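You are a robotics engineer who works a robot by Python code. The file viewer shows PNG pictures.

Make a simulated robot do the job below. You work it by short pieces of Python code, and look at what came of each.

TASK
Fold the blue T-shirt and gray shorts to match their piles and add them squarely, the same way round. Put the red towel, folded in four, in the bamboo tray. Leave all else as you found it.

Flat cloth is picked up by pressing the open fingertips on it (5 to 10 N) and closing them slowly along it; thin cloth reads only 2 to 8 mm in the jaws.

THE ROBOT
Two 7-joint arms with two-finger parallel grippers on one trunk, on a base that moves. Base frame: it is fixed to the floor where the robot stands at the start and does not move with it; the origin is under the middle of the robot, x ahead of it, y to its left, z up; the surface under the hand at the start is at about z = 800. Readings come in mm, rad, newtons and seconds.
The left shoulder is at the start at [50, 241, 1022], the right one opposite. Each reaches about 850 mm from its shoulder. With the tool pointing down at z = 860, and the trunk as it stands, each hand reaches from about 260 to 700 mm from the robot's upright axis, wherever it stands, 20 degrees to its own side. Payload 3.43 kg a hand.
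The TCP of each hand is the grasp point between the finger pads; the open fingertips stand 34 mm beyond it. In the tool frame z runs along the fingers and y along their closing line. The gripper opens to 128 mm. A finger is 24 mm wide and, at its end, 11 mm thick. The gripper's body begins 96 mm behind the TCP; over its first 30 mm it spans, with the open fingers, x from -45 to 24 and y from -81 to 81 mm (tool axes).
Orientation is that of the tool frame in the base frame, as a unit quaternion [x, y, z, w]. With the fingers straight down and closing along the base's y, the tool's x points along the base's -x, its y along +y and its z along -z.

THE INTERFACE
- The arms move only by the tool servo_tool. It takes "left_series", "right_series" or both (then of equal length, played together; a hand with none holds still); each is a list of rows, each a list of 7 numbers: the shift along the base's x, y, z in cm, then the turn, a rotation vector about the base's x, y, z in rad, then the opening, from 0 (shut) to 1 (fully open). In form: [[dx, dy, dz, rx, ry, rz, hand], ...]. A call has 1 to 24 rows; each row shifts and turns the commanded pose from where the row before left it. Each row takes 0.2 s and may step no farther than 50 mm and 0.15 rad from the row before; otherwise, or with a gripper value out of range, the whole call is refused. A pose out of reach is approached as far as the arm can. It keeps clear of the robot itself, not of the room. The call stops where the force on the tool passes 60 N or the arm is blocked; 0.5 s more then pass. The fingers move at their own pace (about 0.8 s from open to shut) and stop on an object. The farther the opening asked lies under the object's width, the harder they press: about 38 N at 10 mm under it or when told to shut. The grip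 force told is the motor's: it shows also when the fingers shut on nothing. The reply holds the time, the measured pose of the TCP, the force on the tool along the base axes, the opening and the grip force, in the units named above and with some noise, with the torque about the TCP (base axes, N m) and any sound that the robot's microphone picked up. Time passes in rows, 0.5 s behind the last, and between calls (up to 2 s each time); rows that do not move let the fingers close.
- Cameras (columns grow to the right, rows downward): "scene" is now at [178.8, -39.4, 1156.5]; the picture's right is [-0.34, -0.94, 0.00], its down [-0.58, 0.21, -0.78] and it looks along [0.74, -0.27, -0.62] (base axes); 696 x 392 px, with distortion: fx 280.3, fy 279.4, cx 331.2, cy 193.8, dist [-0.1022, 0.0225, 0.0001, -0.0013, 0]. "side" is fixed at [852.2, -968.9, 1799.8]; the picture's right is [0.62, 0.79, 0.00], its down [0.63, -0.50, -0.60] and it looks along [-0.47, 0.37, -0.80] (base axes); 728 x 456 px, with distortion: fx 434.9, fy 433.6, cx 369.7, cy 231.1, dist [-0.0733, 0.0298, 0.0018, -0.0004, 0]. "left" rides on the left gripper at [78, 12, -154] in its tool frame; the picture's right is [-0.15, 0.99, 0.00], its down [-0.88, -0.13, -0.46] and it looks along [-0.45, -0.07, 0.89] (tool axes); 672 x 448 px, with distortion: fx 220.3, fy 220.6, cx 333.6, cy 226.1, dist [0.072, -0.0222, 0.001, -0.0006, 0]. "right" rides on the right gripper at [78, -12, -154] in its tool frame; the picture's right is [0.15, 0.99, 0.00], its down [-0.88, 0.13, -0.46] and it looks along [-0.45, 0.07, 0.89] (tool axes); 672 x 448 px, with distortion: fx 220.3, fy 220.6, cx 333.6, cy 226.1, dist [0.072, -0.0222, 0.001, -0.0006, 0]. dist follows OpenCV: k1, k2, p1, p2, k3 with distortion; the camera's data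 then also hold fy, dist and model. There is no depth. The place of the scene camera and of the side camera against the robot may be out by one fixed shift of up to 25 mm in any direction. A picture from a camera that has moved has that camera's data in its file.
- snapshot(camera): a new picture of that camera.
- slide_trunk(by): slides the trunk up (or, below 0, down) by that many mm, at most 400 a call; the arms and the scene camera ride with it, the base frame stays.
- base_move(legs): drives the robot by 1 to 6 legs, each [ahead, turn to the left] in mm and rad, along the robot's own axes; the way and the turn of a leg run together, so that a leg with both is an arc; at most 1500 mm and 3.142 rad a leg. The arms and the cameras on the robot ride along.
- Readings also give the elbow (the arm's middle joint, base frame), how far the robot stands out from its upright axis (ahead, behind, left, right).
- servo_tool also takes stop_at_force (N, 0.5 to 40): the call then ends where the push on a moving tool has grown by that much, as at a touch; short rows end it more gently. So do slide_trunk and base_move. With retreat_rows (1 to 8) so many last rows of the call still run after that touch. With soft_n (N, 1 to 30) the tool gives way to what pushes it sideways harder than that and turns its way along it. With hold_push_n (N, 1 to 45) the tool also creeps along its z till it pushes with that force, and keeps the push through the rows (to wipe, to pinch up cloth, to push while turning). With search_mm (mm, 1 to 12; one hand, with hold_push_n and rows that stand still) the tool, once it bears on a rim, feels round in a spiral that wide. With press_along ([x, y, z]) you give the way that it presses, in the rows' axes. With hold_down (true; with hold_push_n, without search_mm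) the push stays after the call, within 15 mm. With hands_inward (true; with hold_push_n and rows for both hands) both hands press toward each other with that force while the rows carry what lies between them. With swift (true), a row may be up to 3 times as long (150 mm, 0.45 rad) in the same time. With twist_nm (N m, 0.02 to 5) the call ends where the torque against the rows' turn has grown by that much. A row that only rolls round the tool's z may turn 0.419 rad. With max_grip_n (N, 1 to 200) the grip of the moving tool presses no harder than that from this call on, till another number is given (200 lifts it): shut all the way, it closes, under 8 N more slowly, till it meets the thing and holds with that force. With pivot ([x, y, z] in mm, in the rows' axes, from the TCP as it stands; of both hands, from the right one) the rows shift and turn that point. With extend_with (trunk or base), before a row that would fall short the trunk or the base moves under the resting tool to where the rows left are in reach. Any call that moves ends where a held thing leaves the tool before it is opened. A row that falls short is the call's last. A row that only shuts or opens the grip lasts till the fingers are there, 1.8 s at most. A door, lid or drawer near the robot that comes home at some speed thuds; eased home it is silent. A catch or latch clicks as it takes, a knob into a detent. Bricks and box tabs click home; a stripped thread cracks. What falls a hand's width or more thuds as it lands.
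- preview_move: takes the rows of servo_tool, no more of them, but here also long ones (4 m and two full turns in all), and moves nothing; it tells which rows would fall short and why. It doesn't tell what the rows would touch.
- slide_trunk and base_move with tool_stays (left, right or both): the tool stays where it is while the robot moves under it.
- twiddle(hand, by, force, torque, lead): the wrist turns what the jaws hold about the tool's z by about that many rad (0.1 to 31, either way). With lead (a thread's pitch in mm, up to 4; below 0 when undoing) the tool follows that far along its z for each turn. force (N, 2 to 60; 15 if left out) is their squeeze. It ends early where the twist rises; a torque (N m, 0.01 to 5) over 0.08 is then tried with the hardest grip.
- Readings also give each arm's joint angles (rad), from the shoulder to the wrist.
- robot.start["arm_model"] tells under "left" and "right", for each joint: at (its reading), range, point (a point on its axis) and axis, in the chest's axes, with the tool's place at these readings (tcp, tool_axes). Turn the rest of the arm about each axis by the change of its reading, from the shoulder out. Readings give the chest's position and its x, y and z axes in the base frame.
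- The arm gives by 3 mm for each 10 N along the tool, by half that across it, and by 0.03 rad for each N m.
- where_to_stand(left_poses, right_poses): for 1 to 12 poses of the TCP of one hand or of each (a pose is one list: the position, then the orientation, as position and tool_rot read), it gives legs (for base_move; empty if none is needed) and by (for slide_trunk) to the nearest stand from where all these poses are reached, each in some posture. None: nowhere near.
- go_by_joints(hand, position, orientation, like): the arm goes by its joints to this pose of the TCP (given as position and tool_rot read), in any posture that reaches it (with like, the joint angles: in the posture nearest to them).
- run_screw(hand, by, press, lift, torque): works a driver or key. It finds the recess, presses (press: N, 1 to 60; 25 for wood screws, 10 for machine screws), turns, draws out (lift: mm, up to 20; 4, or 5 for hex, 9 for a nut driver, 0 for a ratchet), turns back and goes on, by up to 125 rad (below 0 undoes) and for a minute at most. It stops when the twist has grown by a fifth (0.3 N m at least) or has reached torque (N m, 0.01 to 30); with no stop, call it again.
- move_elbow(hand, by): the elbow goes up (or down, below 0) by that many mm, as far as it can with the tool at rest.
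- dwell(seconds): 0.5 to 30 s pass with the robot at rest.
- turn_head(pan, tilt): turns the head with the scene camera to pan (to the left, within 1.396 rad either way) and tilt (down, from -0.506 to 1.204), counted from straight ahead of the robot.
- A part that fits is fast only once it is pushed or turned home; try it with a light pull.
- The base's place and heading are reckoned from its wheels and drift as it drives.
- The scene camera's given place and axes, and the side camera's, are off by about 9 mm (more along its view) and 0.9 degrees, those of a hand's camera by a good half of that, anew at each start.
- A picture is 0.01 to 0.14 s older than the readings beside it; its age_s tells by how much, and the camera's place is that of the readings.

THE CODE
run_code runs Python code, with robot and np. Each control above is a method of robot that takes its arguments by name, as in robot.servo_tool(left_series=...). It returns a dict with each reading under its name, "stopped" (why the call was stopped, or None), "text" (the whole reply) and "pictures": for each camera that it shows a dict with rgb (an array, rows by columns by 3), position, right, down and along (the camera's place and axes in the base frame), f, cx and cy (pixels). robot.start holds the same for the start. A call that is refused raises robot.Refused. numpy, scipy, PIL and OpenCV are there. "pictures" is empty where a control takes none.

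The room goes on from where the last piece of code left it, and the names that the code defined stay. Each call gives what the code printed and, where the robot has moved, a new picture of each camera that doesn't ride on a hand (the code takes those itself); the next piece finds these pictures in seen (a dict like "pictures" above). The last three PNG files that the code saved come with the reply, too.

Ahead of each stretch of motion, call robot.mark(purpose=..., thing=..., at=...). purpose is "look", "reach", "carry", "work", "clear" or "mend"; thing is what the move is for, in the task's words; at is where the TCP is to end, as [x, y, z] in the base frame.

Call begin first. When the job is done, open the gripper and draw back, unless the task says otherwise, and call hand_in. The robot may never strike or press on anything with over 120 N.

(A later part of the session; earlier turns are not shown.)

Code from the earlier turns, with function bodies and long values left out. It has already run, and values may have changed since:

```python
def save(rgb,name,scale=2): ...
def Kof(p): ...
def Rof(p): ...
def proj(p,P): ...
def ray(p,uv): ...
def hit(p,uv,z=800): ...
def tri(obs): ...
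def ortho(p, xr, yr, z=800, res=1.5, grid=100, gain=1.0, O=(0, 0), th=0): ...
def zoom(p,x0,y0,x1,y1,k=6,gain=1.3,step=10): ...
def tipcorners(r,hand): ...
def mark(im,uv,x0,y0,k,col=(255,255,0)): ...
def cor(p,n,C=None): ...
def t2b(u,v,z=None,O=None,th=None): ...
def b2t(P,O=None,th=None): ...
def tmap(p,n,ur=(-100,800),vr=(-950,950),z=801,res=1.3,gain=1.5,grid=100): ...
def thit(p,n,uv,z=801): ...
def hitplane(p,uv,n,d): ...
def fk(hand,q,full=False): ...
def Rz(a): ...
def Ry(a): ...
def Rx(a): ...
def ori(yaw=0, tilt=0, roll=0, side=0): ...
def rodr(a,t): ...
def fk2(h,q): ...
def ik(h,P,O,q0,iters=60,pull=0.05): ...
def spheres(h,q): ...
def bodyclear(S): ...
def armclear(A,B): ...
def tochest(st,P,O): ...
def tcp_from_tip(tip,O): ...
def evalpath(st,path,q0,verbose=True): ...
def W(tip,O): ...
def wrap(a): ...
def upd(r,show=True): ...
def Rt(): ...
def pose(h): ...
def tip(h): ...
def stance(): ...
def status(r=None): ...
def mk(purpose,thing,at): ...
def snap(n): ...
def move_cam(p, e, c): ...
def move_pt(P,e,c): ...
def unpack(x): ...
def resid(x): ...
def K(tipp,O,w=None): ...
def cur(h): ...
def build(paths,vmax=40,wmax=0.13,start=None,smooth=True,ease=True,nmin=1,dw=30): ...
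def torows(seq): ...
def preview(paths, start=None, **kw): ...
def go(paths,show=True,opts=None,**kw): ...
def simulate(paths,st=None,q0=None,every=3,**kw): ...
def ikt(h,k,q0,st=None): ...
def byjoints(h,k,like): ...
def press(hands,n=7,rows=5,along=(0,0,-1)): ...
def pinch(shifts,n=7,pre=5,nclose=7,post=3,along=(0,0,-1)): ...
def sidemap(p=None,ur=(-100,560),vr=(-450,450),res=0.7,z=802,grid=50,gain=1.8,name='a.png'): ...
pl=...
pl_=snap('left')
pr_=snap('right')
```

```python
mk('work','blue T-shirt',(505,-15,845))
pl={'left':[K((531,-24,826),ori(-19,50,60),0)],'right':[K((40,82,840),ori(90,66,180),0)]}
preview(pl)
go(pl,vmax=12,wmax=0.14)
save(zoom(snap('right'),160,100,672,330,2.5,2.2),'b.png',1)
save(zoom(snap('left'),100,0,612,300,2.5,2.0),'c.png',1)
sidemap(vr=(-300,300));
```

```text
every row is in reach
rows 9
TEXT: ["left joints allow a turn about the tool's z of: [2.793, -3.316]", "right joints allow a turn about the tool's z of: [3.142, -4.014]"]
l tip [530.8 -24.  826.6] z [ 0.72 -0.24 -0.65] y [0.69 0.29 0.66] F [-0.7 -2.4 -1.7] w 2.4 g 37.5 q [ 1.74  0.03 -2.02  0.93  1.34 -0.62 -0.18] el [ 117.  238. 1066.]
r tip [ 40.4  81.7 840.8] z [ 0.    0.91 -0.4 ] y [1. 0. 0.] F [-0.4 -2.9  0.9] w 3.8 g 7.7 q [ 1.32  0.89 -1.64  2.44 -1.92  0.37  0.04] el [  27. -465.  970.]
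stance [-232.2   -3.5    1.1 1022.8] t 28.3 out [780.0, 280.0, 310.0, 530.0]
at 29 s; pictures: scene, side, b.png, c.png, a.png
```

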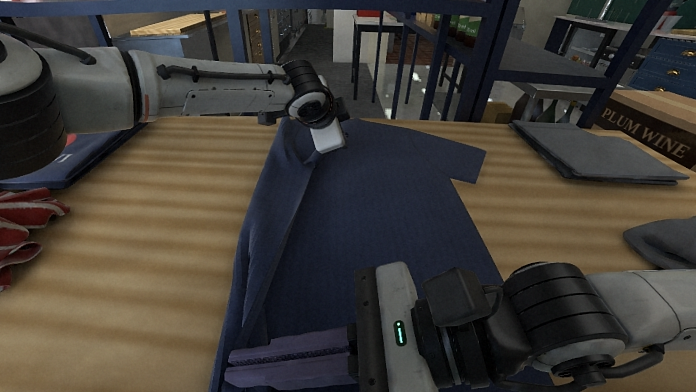

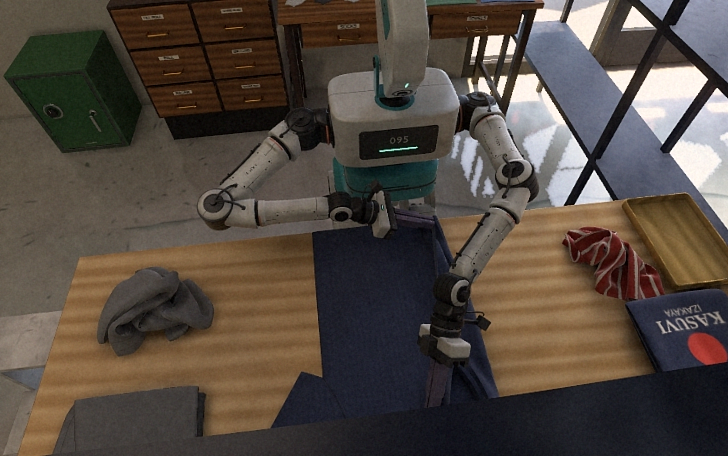

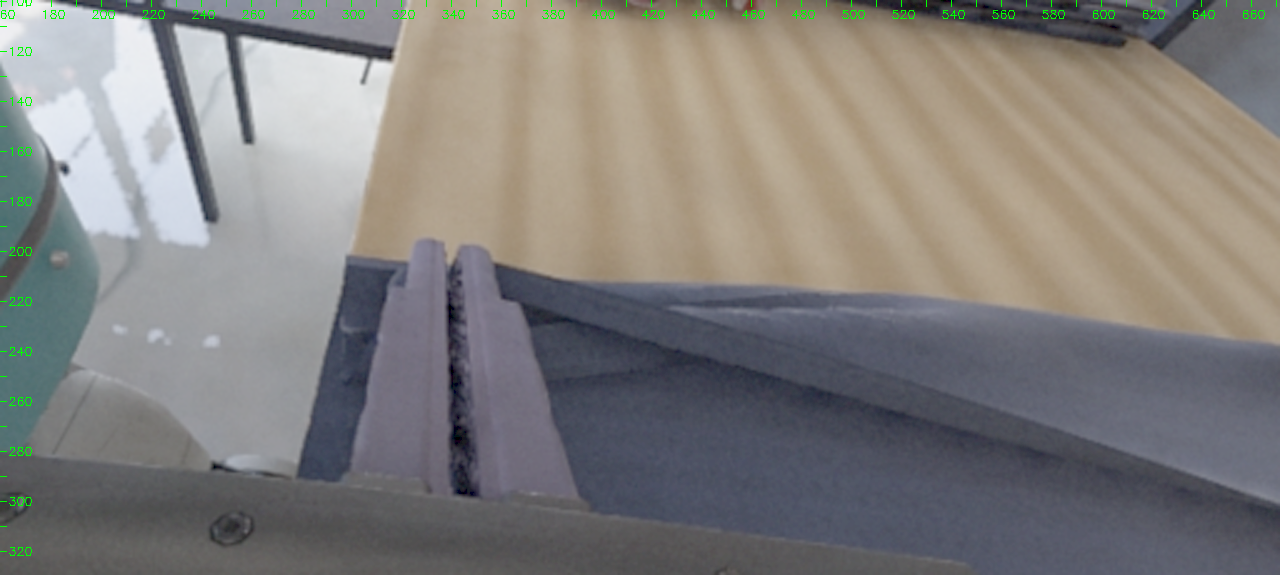

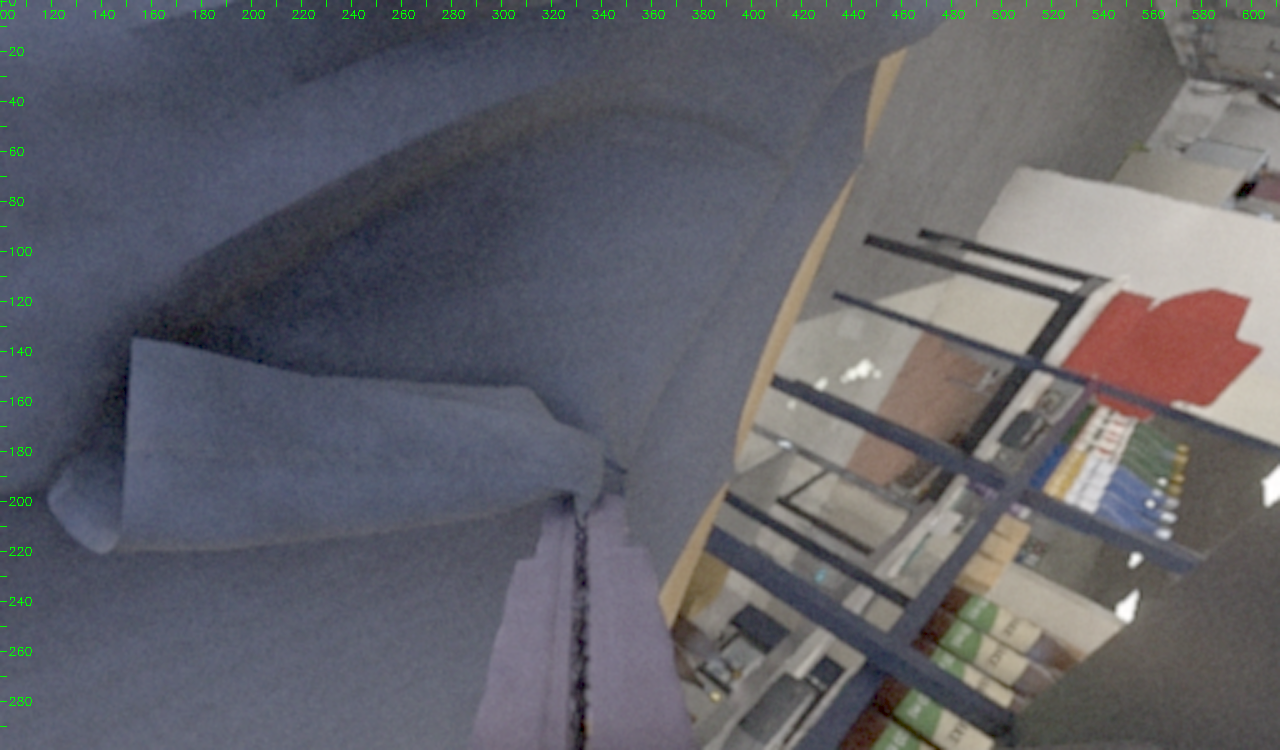

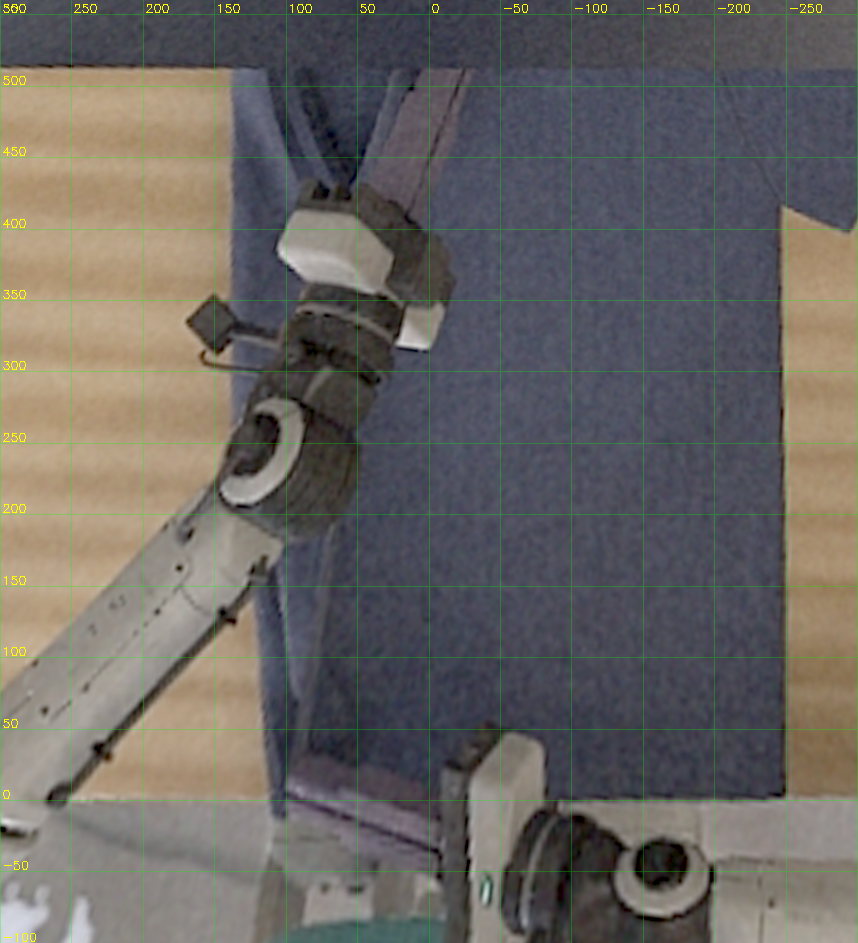

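```python
mk('work','blue T-shirt',(38,-3,836))
pl={'right':[K((38,50,836),ori(90,68,180),0),K((36,24,826),ori(90,68,180),0)]}
preview(pl)
go(pl,vmax=14)
save(zoom(snap('right'),160,100,672,330,2.5,2.2),'b.png',1)
save(zoom(snap('scene'),190,100,400,392,3.5,2.2),'c.png',1)
sidemap(vr=(-300,300));
```

```text
every row is in reach
rows 6
TEXT: ["right joints allow a turn about the tool's z of: [6.109, -2.269]"]
l tip [530.9 -23.7 826.7] z [ 0.72 -0.24 -0.65] y [0.69 0.29 0.66] F [-0.4 -3.6 -0.8] w 2.4 g 38.0 q [ 1.74  0.03 -2.02  0.94  1.34 -0.62 -0.18] el [ 117.  238. 1066.]
r tip [ 35.9  24.2 826. ] z [-0.01  0.93 -0.38] y [ 1.    0.01 -0.  ] F [-0.8 -1.3  2.6] w 3.8 g 6.9 q [ 1.33  1.14 -1.74  2.47 -1.28  0.29 -0.72] el [ -36. -512.  984.]
stance [-232.2   -3.5    1.1 1022.2] t 30.3 out [780.0, 280.0, 310.0, 570.0]
at 31 s; pictures: scene, side, b.png, c.png, a.png
```

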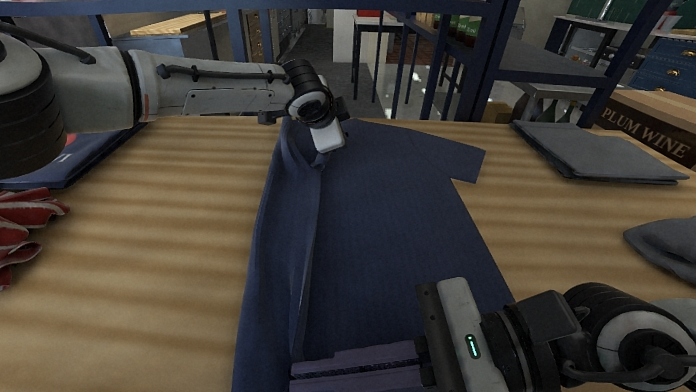

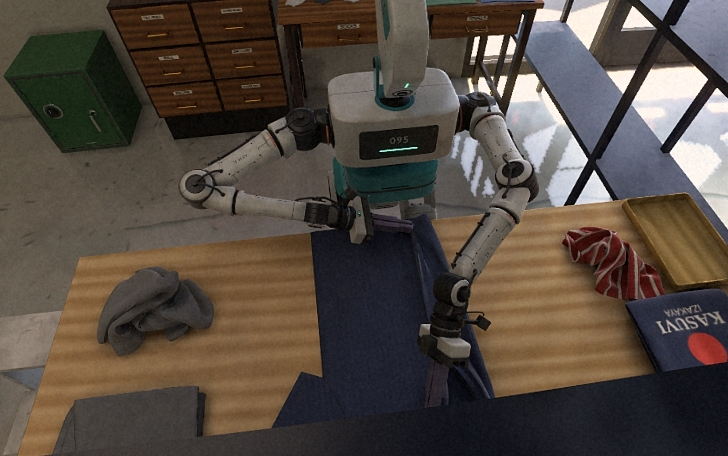

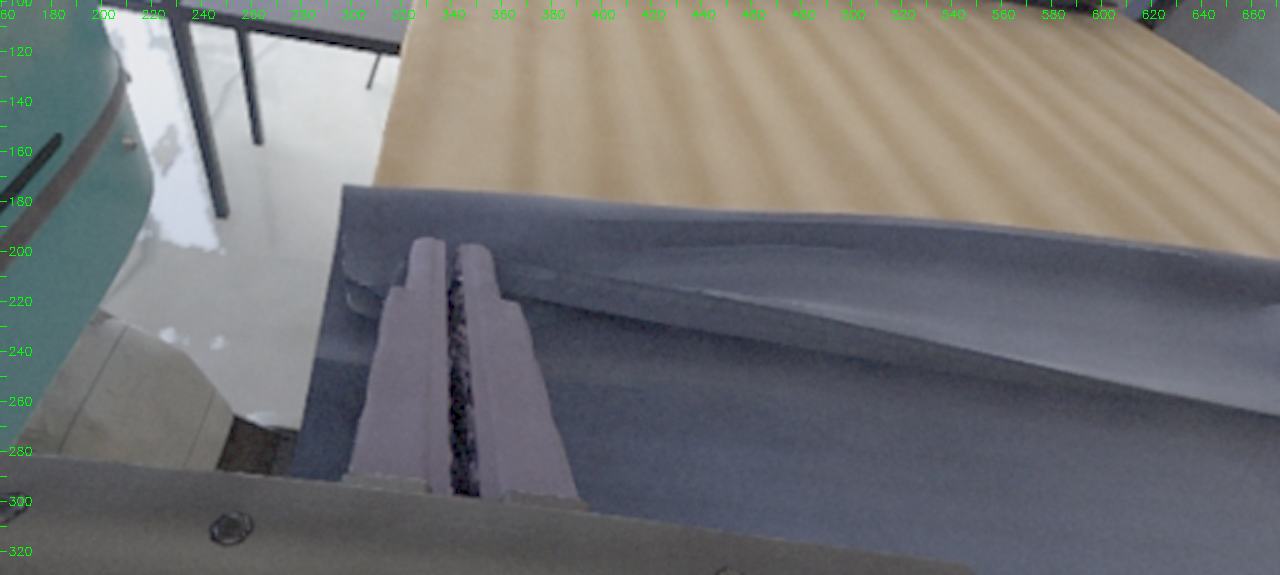

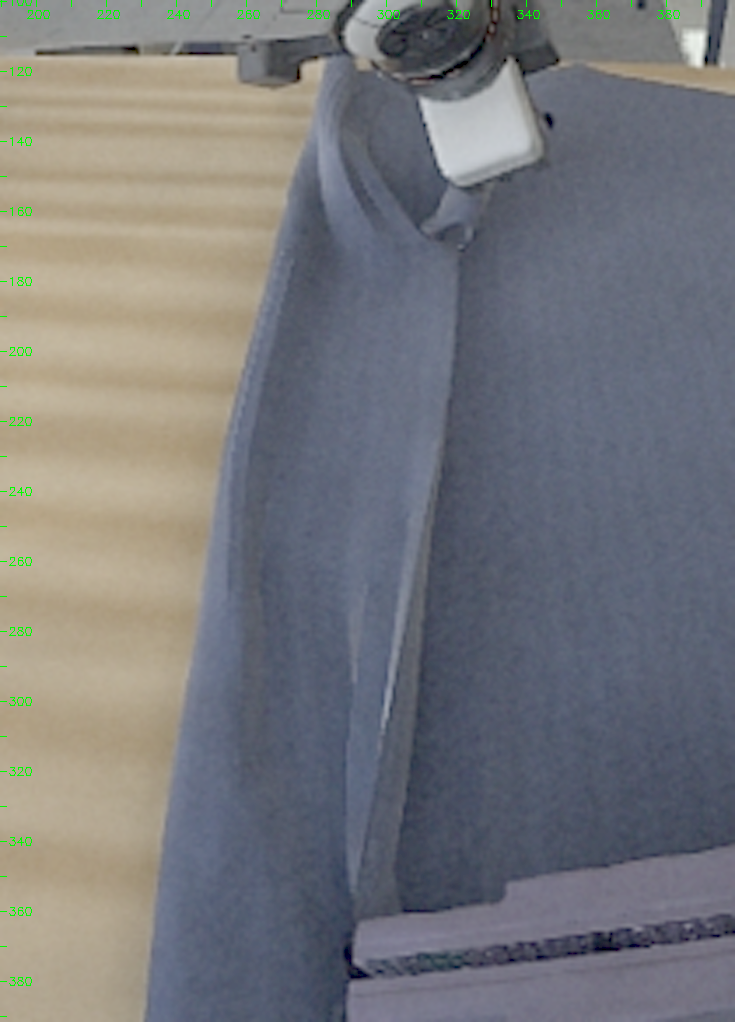

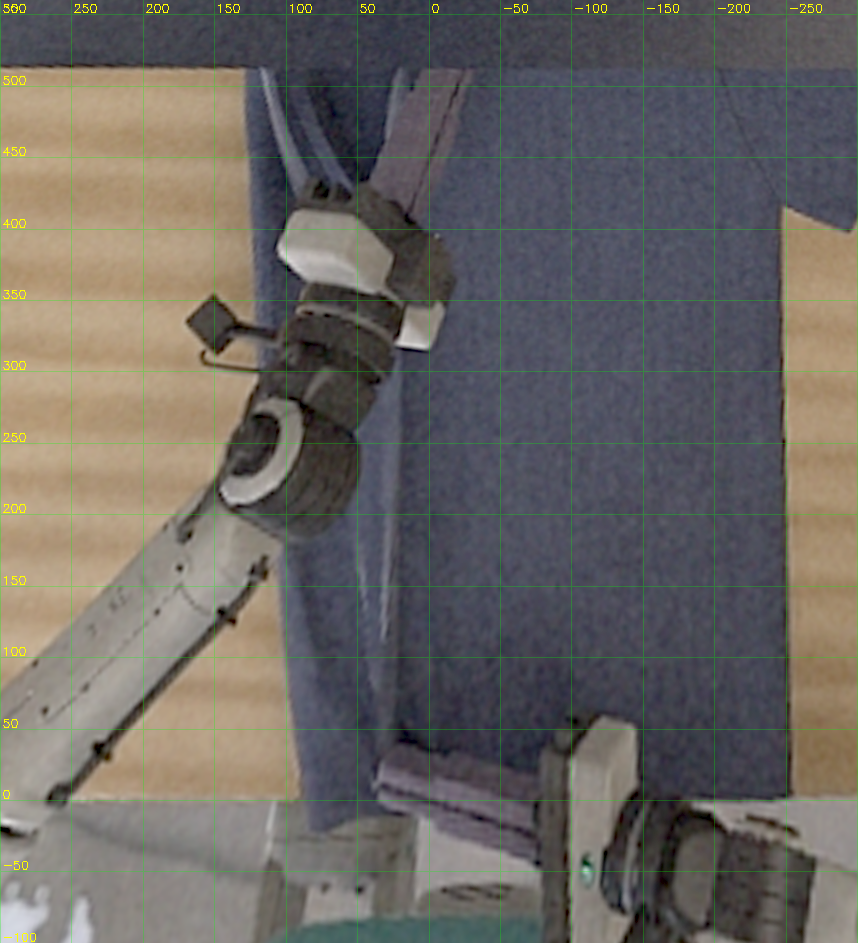

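```python
mk('mend','blue T-shirt',(510,255,925))
pl={'left':[K((531,50,915),ori(-15,48,30),0),K((531,150,960),ori(-9,45,0),0),K((531,255,900),ori(-4,42,0),0)],
    'right':[K((42,95,862),ori(90,55,180),0),K((46,160,872),ori(90,35,180),0),K((47,222,828),ori(90,18,180),0)]}
preview(pl)
go(pl,vmax=30)
save(zoom(snap('right'),160,60,672,330,2.5,2.2),'b.png',1)
save(zoom(snap('left'),0,0,672,330,2,1.8),'c.png',1)
sidemap(vr=(-300,400));
```

```text
every row is in reach
rows 15
TEXT: ["left joints allow a turn about the tool's z of: [3.491, -2.443]", "right joints allow a turn about the tool's z of: [2.443, -3.316]"]
l tip [530.6 255.2 899.6] z [ 0.67 -0.05 -0.74] y [0.07 1.   0.  ] F [ 0.2 -3.5  0.6] w 2.4 g 38.0 q [ 1.89  0.53 -1.93  1.07  1.55 -0.87  0.53] el [  73.  387. 1102.]
r tip [ 46.5 221.3 827.2] z [ 0.    0.31 -0.95] y [ 1. -0.  0.] F [-1.  -0.   1.1] w 3.5 g 6.6 q [ 1.91 -0.2  -1.64  1.64 -1.33  1.12  0.27] el [ 100. -155. 1122.]
stance [-232.2   -3.5    1.1 1023.1] t 35.1 out [780.0, 280.0, 450.0, 300.0]
at 36 s; pictures: scene, side, b.png, c.png, a.png
```

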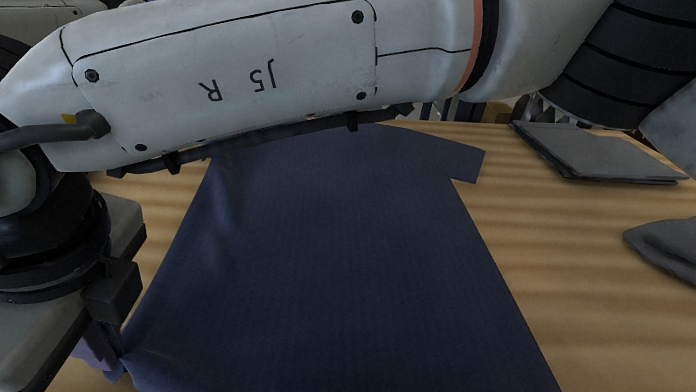

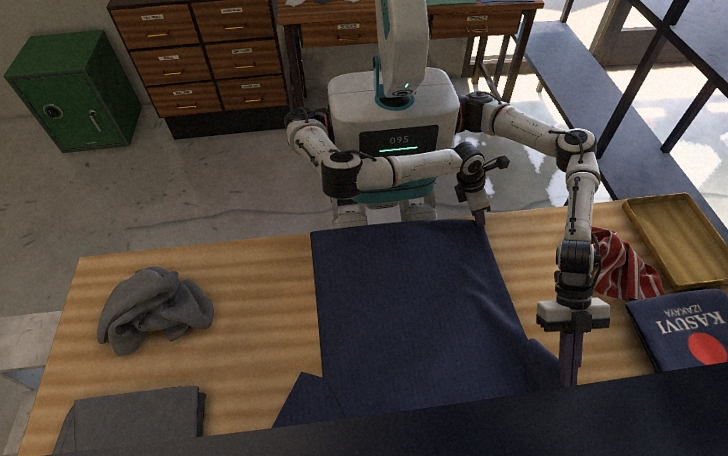

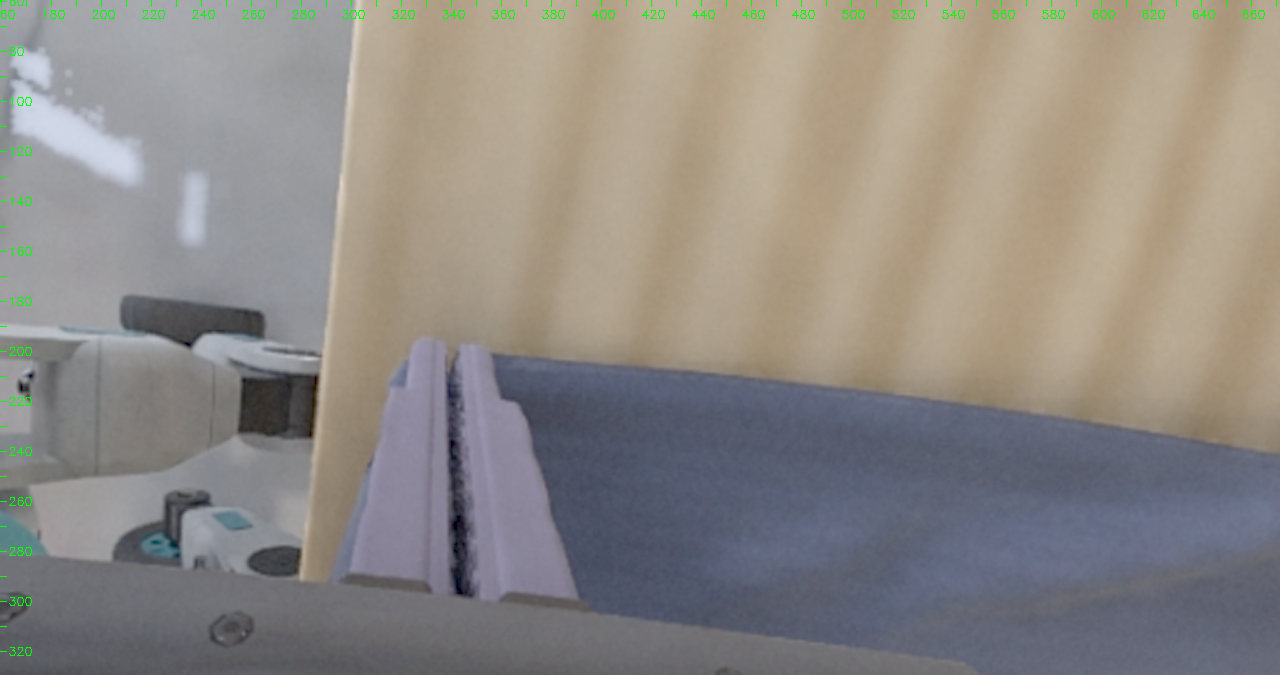

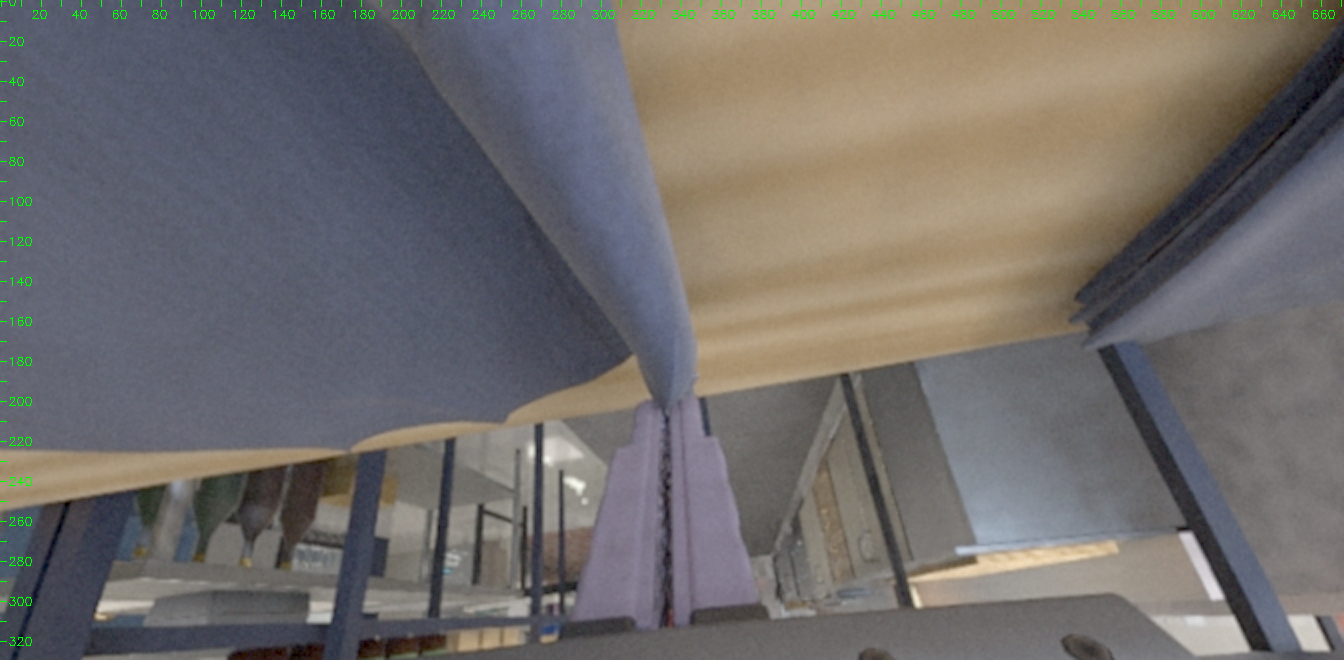

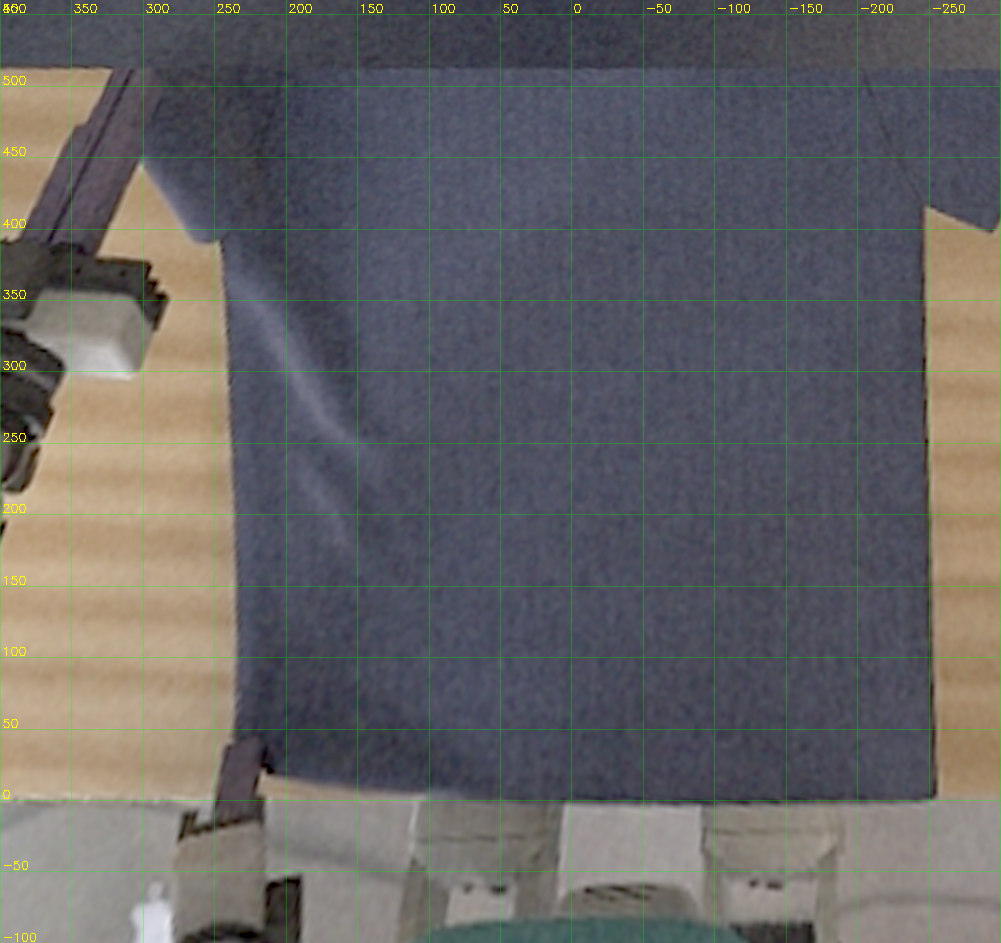

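```python
mk('work','blue T-shirt',(505,-5,850))
pl={'left':[K((531,143,958),ori(-10,46,10),0),K((531,45,908),ori(-16,49,35),0),K((531,-4,836),ori(-19,51,70),0)],
    'right':[K((47,165,852),ori(90,42,180),0),K((47,125,852),ori(90,58,180),0),K((47,98,836),ori(90,68,180),0)]}
preview(pl)
go(pl,vmax=26)
save(zoom(snap('right'),160,100,672,330,2.5,2.2),'b.png',1)
save(zoom(snap('scene'),190,100,400,392,3.5,2.2),'c.png',1)
sidemap(vr=(-300,300));
```

```text
every row is in reach
rows 16
TEXT: ["left joints allow a turn about the tool's z of: [2.618, -4.189]", "right joints allow a turn about the tool's z of: [3.316, -4.014]"]
l tip [531.7  -3.6 835.5] z [ 0.74 -0.25 -0.63] y [0.67 0.13 0.73] F [-0.7 -2.9  0.2] w 2.4 g 37.9 q [ 1.78  0.09 -2.06  1.02  1.31 -0.58 -0.31] el [ 115.  258. 1077.]
r tip [ 47.4  98.1 836.5] z [ 0.    0.93 -0.38] y [ 1. -0.  0.] F [-1.3 -0.8  1.3] w 3.5 g 6.9 q [ 1.44  0.81 -1.79  2.4  -2.12  0.25  0.27] el [  47. -449.  988.]
stance [-232.2   -3.5    1.1 1021.5] t 39.9 out [780.0, 280.0, 330.0, 520.0]
at 40 s; pictures: scene, side, b.png, c.png, a.png
```

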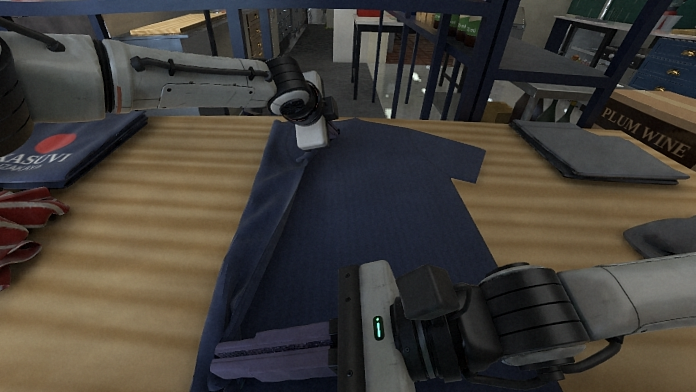

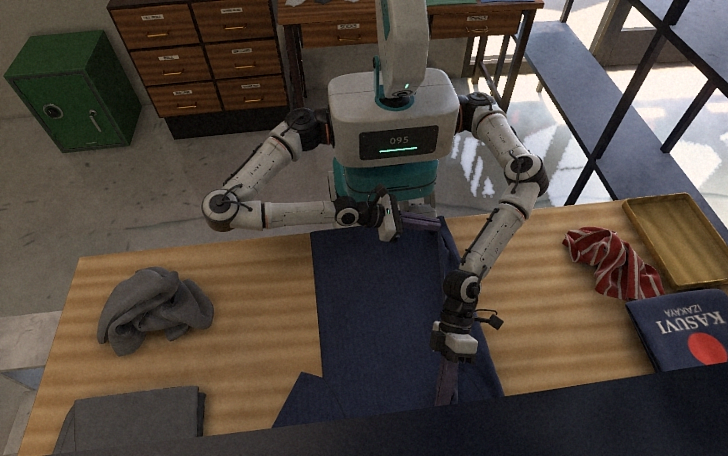

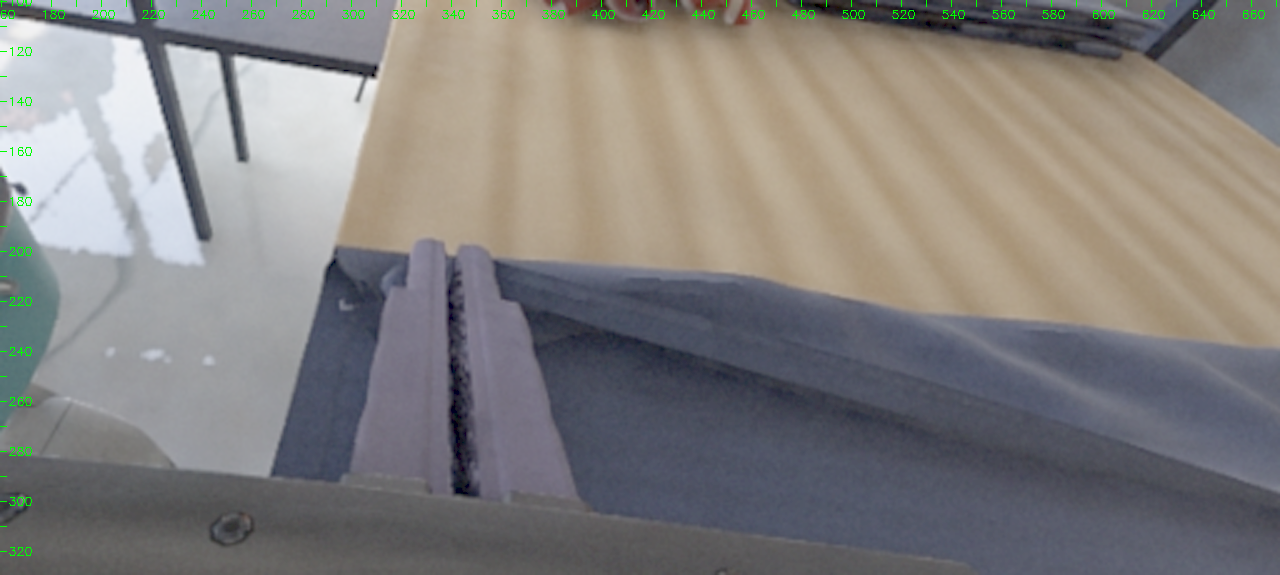

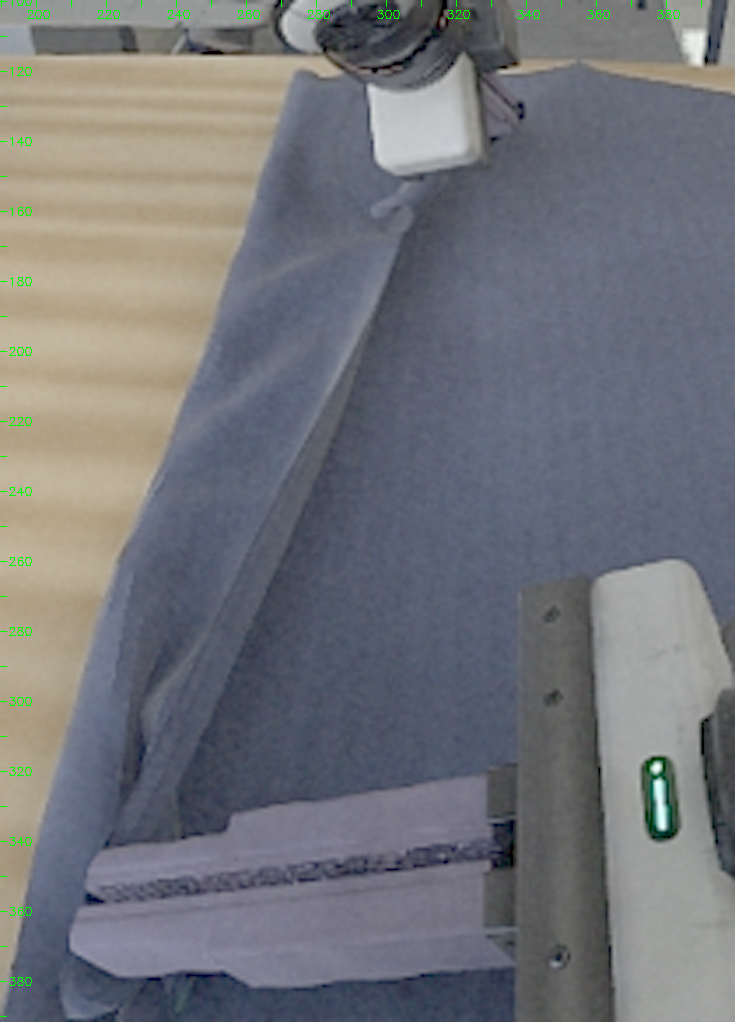

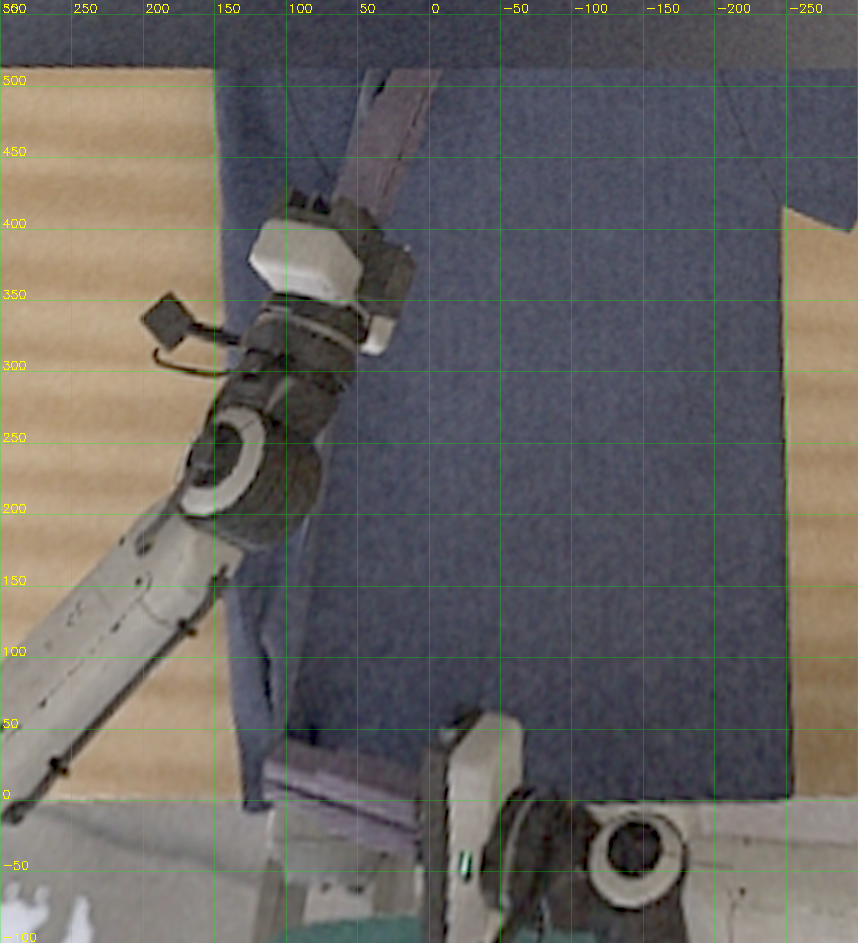

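```python
mk('clear','blue T-shirt',(470,-30,900))
pl={'left':[K((531,-8,836),ori(-19,51,70),26),K((522,-45,842),ori(-19,51,60),30),K((490,-50,880),ori(-15,48,30),40)],
    'right':[K((47,94,834),ori(90,68,180),30),K((47,30,830),ori(90,68,180),34),K((70,-20,862),ori(85,55,180),40)]}
go(pl,vmax=22,dw=13)
save(zoom(snap('right'),160,100,672,330,2.5,2.2),'b.png',1)
save(zoom(snap('scene'),160,100,400,392,3.5,2.2),'c.png',1)
sidemap(vr=(-300,300));
```

```text
rows 11
TEXT: ['right hand out of reach, approached as far as the arm can: row 9 (row 9: joint 3, 4, 5 at its end (1 is at the shoulder); short by 14.0 mm and 0.052 rad)', "left joints allow a turn about the tool's z of: [3.316, -2.793]", "right joints allow a turn about the tool's z of: [1.92, -4.014]"]
l tip [502.8 -49.6 864. ] z [ 0.73 -0.21 -0.66] y [0.62 0.62 0.48] F [ 1.4 -3.8 -1.3] w 37.4 g 0.2 q [ 1.82  0.01 -1.97  1.04  1.28 -0.76  0.31] el [ 113.  231. 1091.]
r tip [ 53.9   1.6 838.7] z [ 0.04  0.88 -0.47] y [ 1.   -0.04 -0.  ] F [-2.2 -0.5 -0.5] w 38.8 g 0.0 q [ 2.22  0.96 -2.56  2.49 -2.86 -0.12  1.11] el [ -18. -485. 1122.]
stance [-232.2   -3.5    1.1 1022.3] t 42.6 out [760.0, 280.0, 300.0, 560.0]
at 43 s; pictures: scene, side, b.png, c.png, a.png
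```

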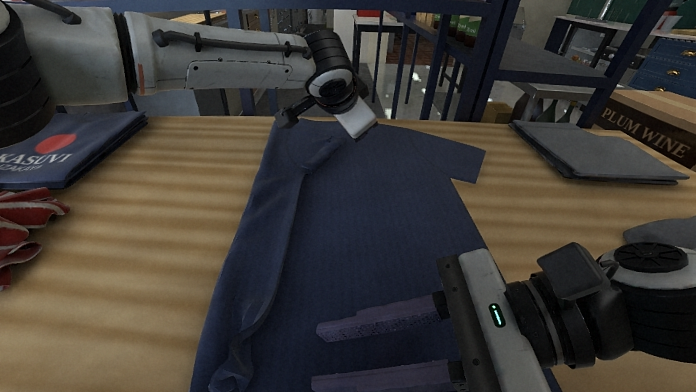

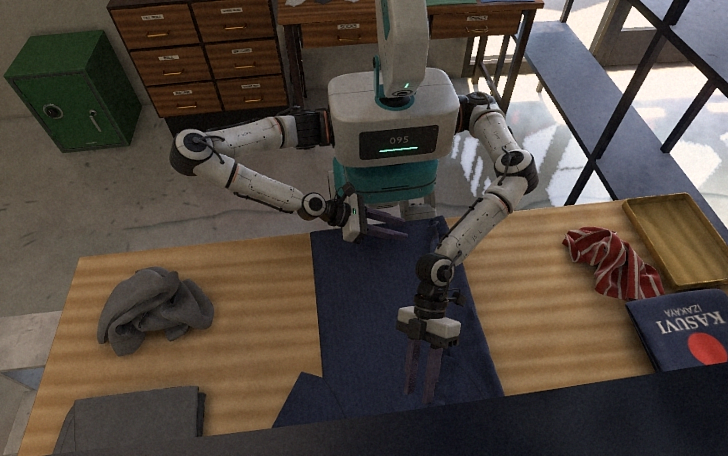

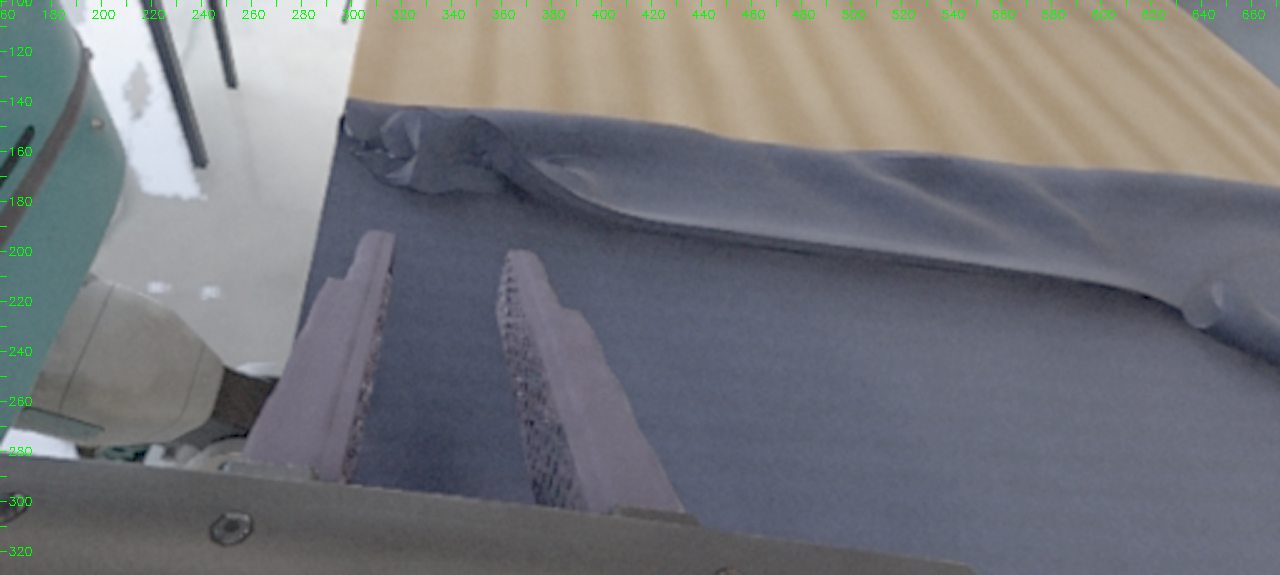

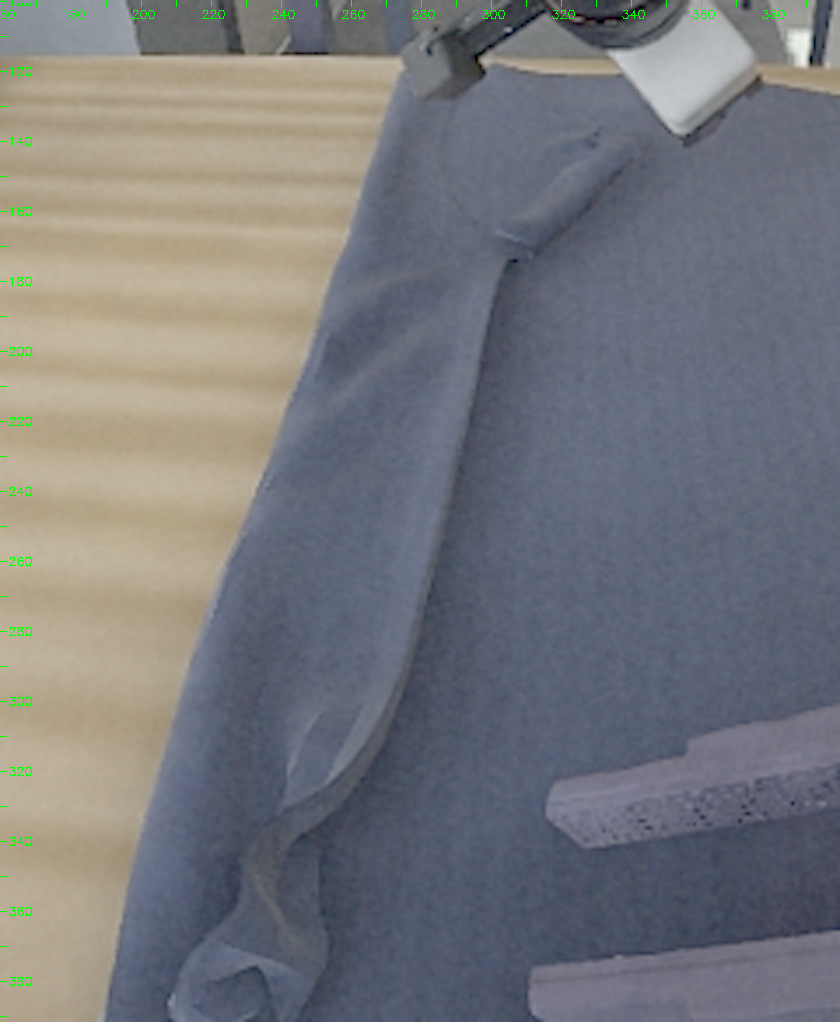

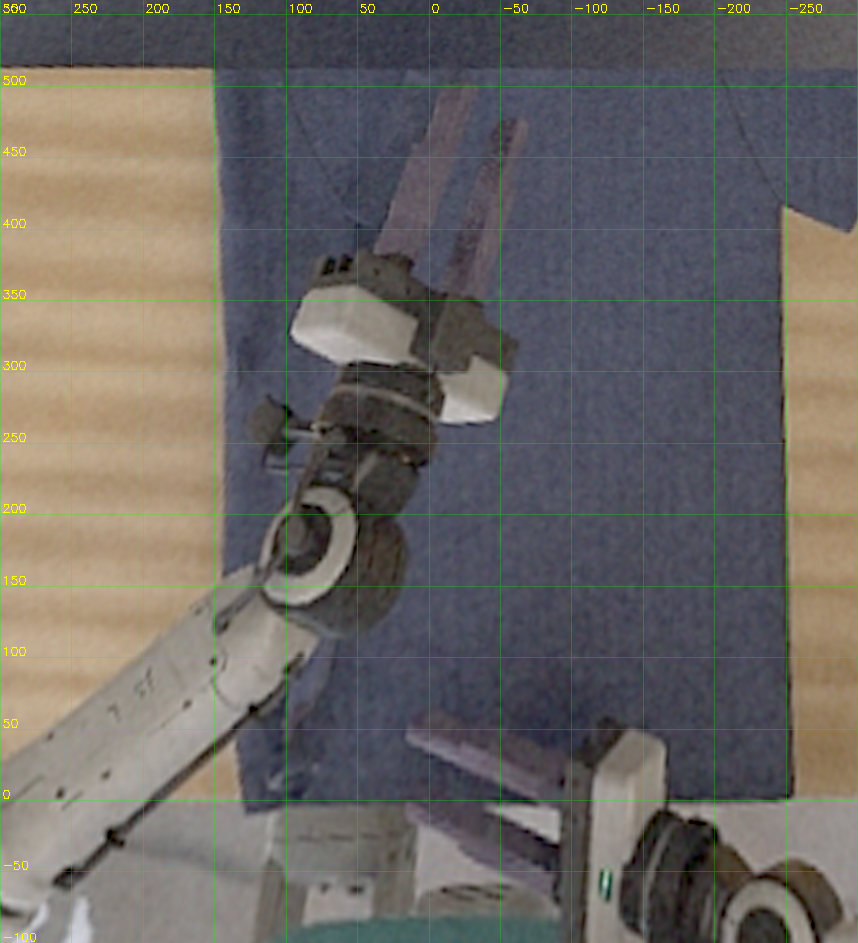

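```python
sc=snap('scene')
save(zoom(sc,400,110,520,200,8,2.0),'a.png',1)
kR=K((505,-338,850),ori(0,36,180),40)
preview({'right':[K((80,-30,880),ori(80,50,180)),K((250,-200,930),ori(40,30,180)),kR]})
preview({'right':[K((70,0,905),ori(90,62,180))]})
st=stance()
for name,k in [('vert v',K((16,-232,803),ori(0,0,0))),('back20',K((16,-232,803),ori(0,-20,0))),('fwd15',K((16,-232,803),ori(0,15,0))),('diag',K((20,-232,803),ori(-25,15,0))),('diag2',K((20,-232,803),ori(-155,20,180))),('diag45',K((20,-232,803),ori(-45,15,0))),('diag135',K((20,-232,803),ori(-135,15,180)))]:
    q,ep,er=ikt('left',k,[1.87,-0.3,-1.62,1.54,1.8,-1.2,1.3]);print(name,q.round(2),round(ep),round(er,2),bodyclear(spheres('left',q)).round())
```

```text
right hand would fall short: row 1, 2, 3 (row 1: joint 3, 4, 5 at its end (1 is at the shoulder); short by 58.0 mm and 0.244 rad; another posture of the arm reaches the last pose; with extend_with the robot looks for a place from which the rows are in reach)
right hand would fall short: row 1 (row 1: joint 3, 4, 5 at its end (1 is at the shoulder); short by 58.0 mm and 0.035 rad; another posture of the arm reaches the last pose; with extend_with the robot looks for a place from which the rows are in reach)
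vert v [ 1.83 -0.37 -1.57  1.31  1.82 -1.5   1.81] 78 0.16 39.0
back20 [ 1.68 -0.37 -1.55  1.03  2.02 -1.6   1.54] 76 0.15 44.0
fwd15 [ 1.92 -0.37 -1.58  1.47  1.65 -1.51  2.03] 101 0.21 34.0
diag [ 1.89 -0.37 -1.58  1.56  1.59 -1.42  1.62] 61 0.13 29.0
diag2 [ 1.66 -0.37 -1.54  1.23  1.96 -1.44  2.02] 10 0.02 44.0
diag45 [ 1.86 -0.37 -1.58  1.61  1.58 -1.35  1.26] 28 0.06 17.0
diag135 [ 1.76 -0.36 -1.59  1.39  1.92 -1.31  2.48] 0 0.0 43.0
at 43 s; pictures: scene, side, a.png
```

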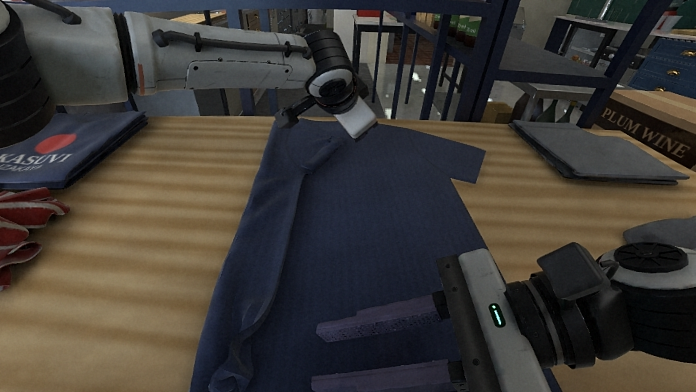

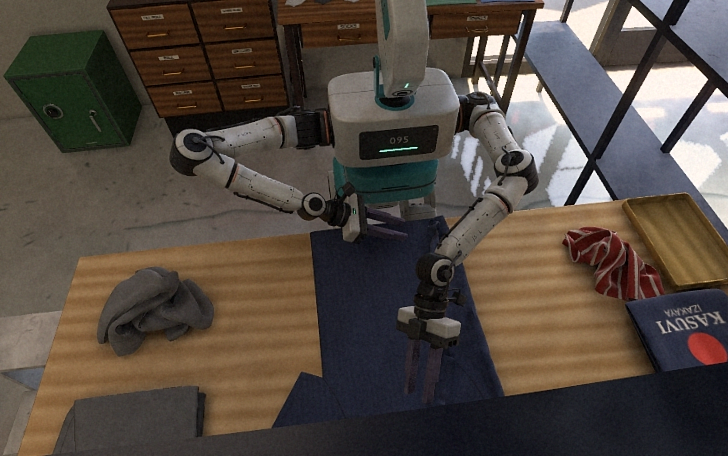

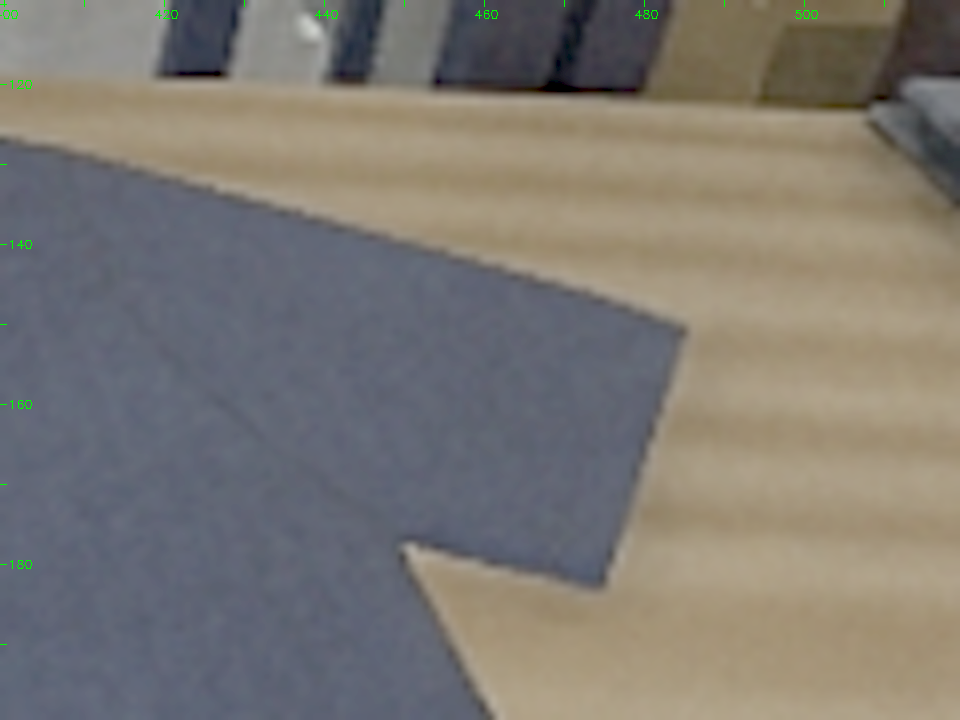

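```python
print(thit(sc,'scene',[(485.6,150.4),(475.2,182.6),(449.5,177)],803).round(1))
for k in[K((60,70,900),ori(90,66,180)),K((54,60,890),ori(90,75,180)),K((100,60,900),ori(80,66,180)),K((120,20,900),ori(70,66,180)),K((170,-10,900),ori(60,66,180))]:
    print(k[0],end=' ');preview({'right':[k]})
```

```text
[[ 528.9 -372.1  803. ]
 [ 396.4 -293.6  803. ]
 [ 413.2 -245.2  803. ]]
[ 60.  70. 900.] every row is in reach
[ 54.  60. 890.] every row is in reach
[100.  60. 900.] every row is in reach
[120.  20. 900.] right hand would fall short: row 1 (row 1: joint 4 at its end (1 is at the shoulder); short by 36.0 mm and 0.14 rad; the last pose is in reach with the trunk moved by 50.0 mm; with extend_with the robot looks for a place from which the rows are in reach)
[170. -10. 900.] every row is in reach
at 43 s; pictures: scene, side
```

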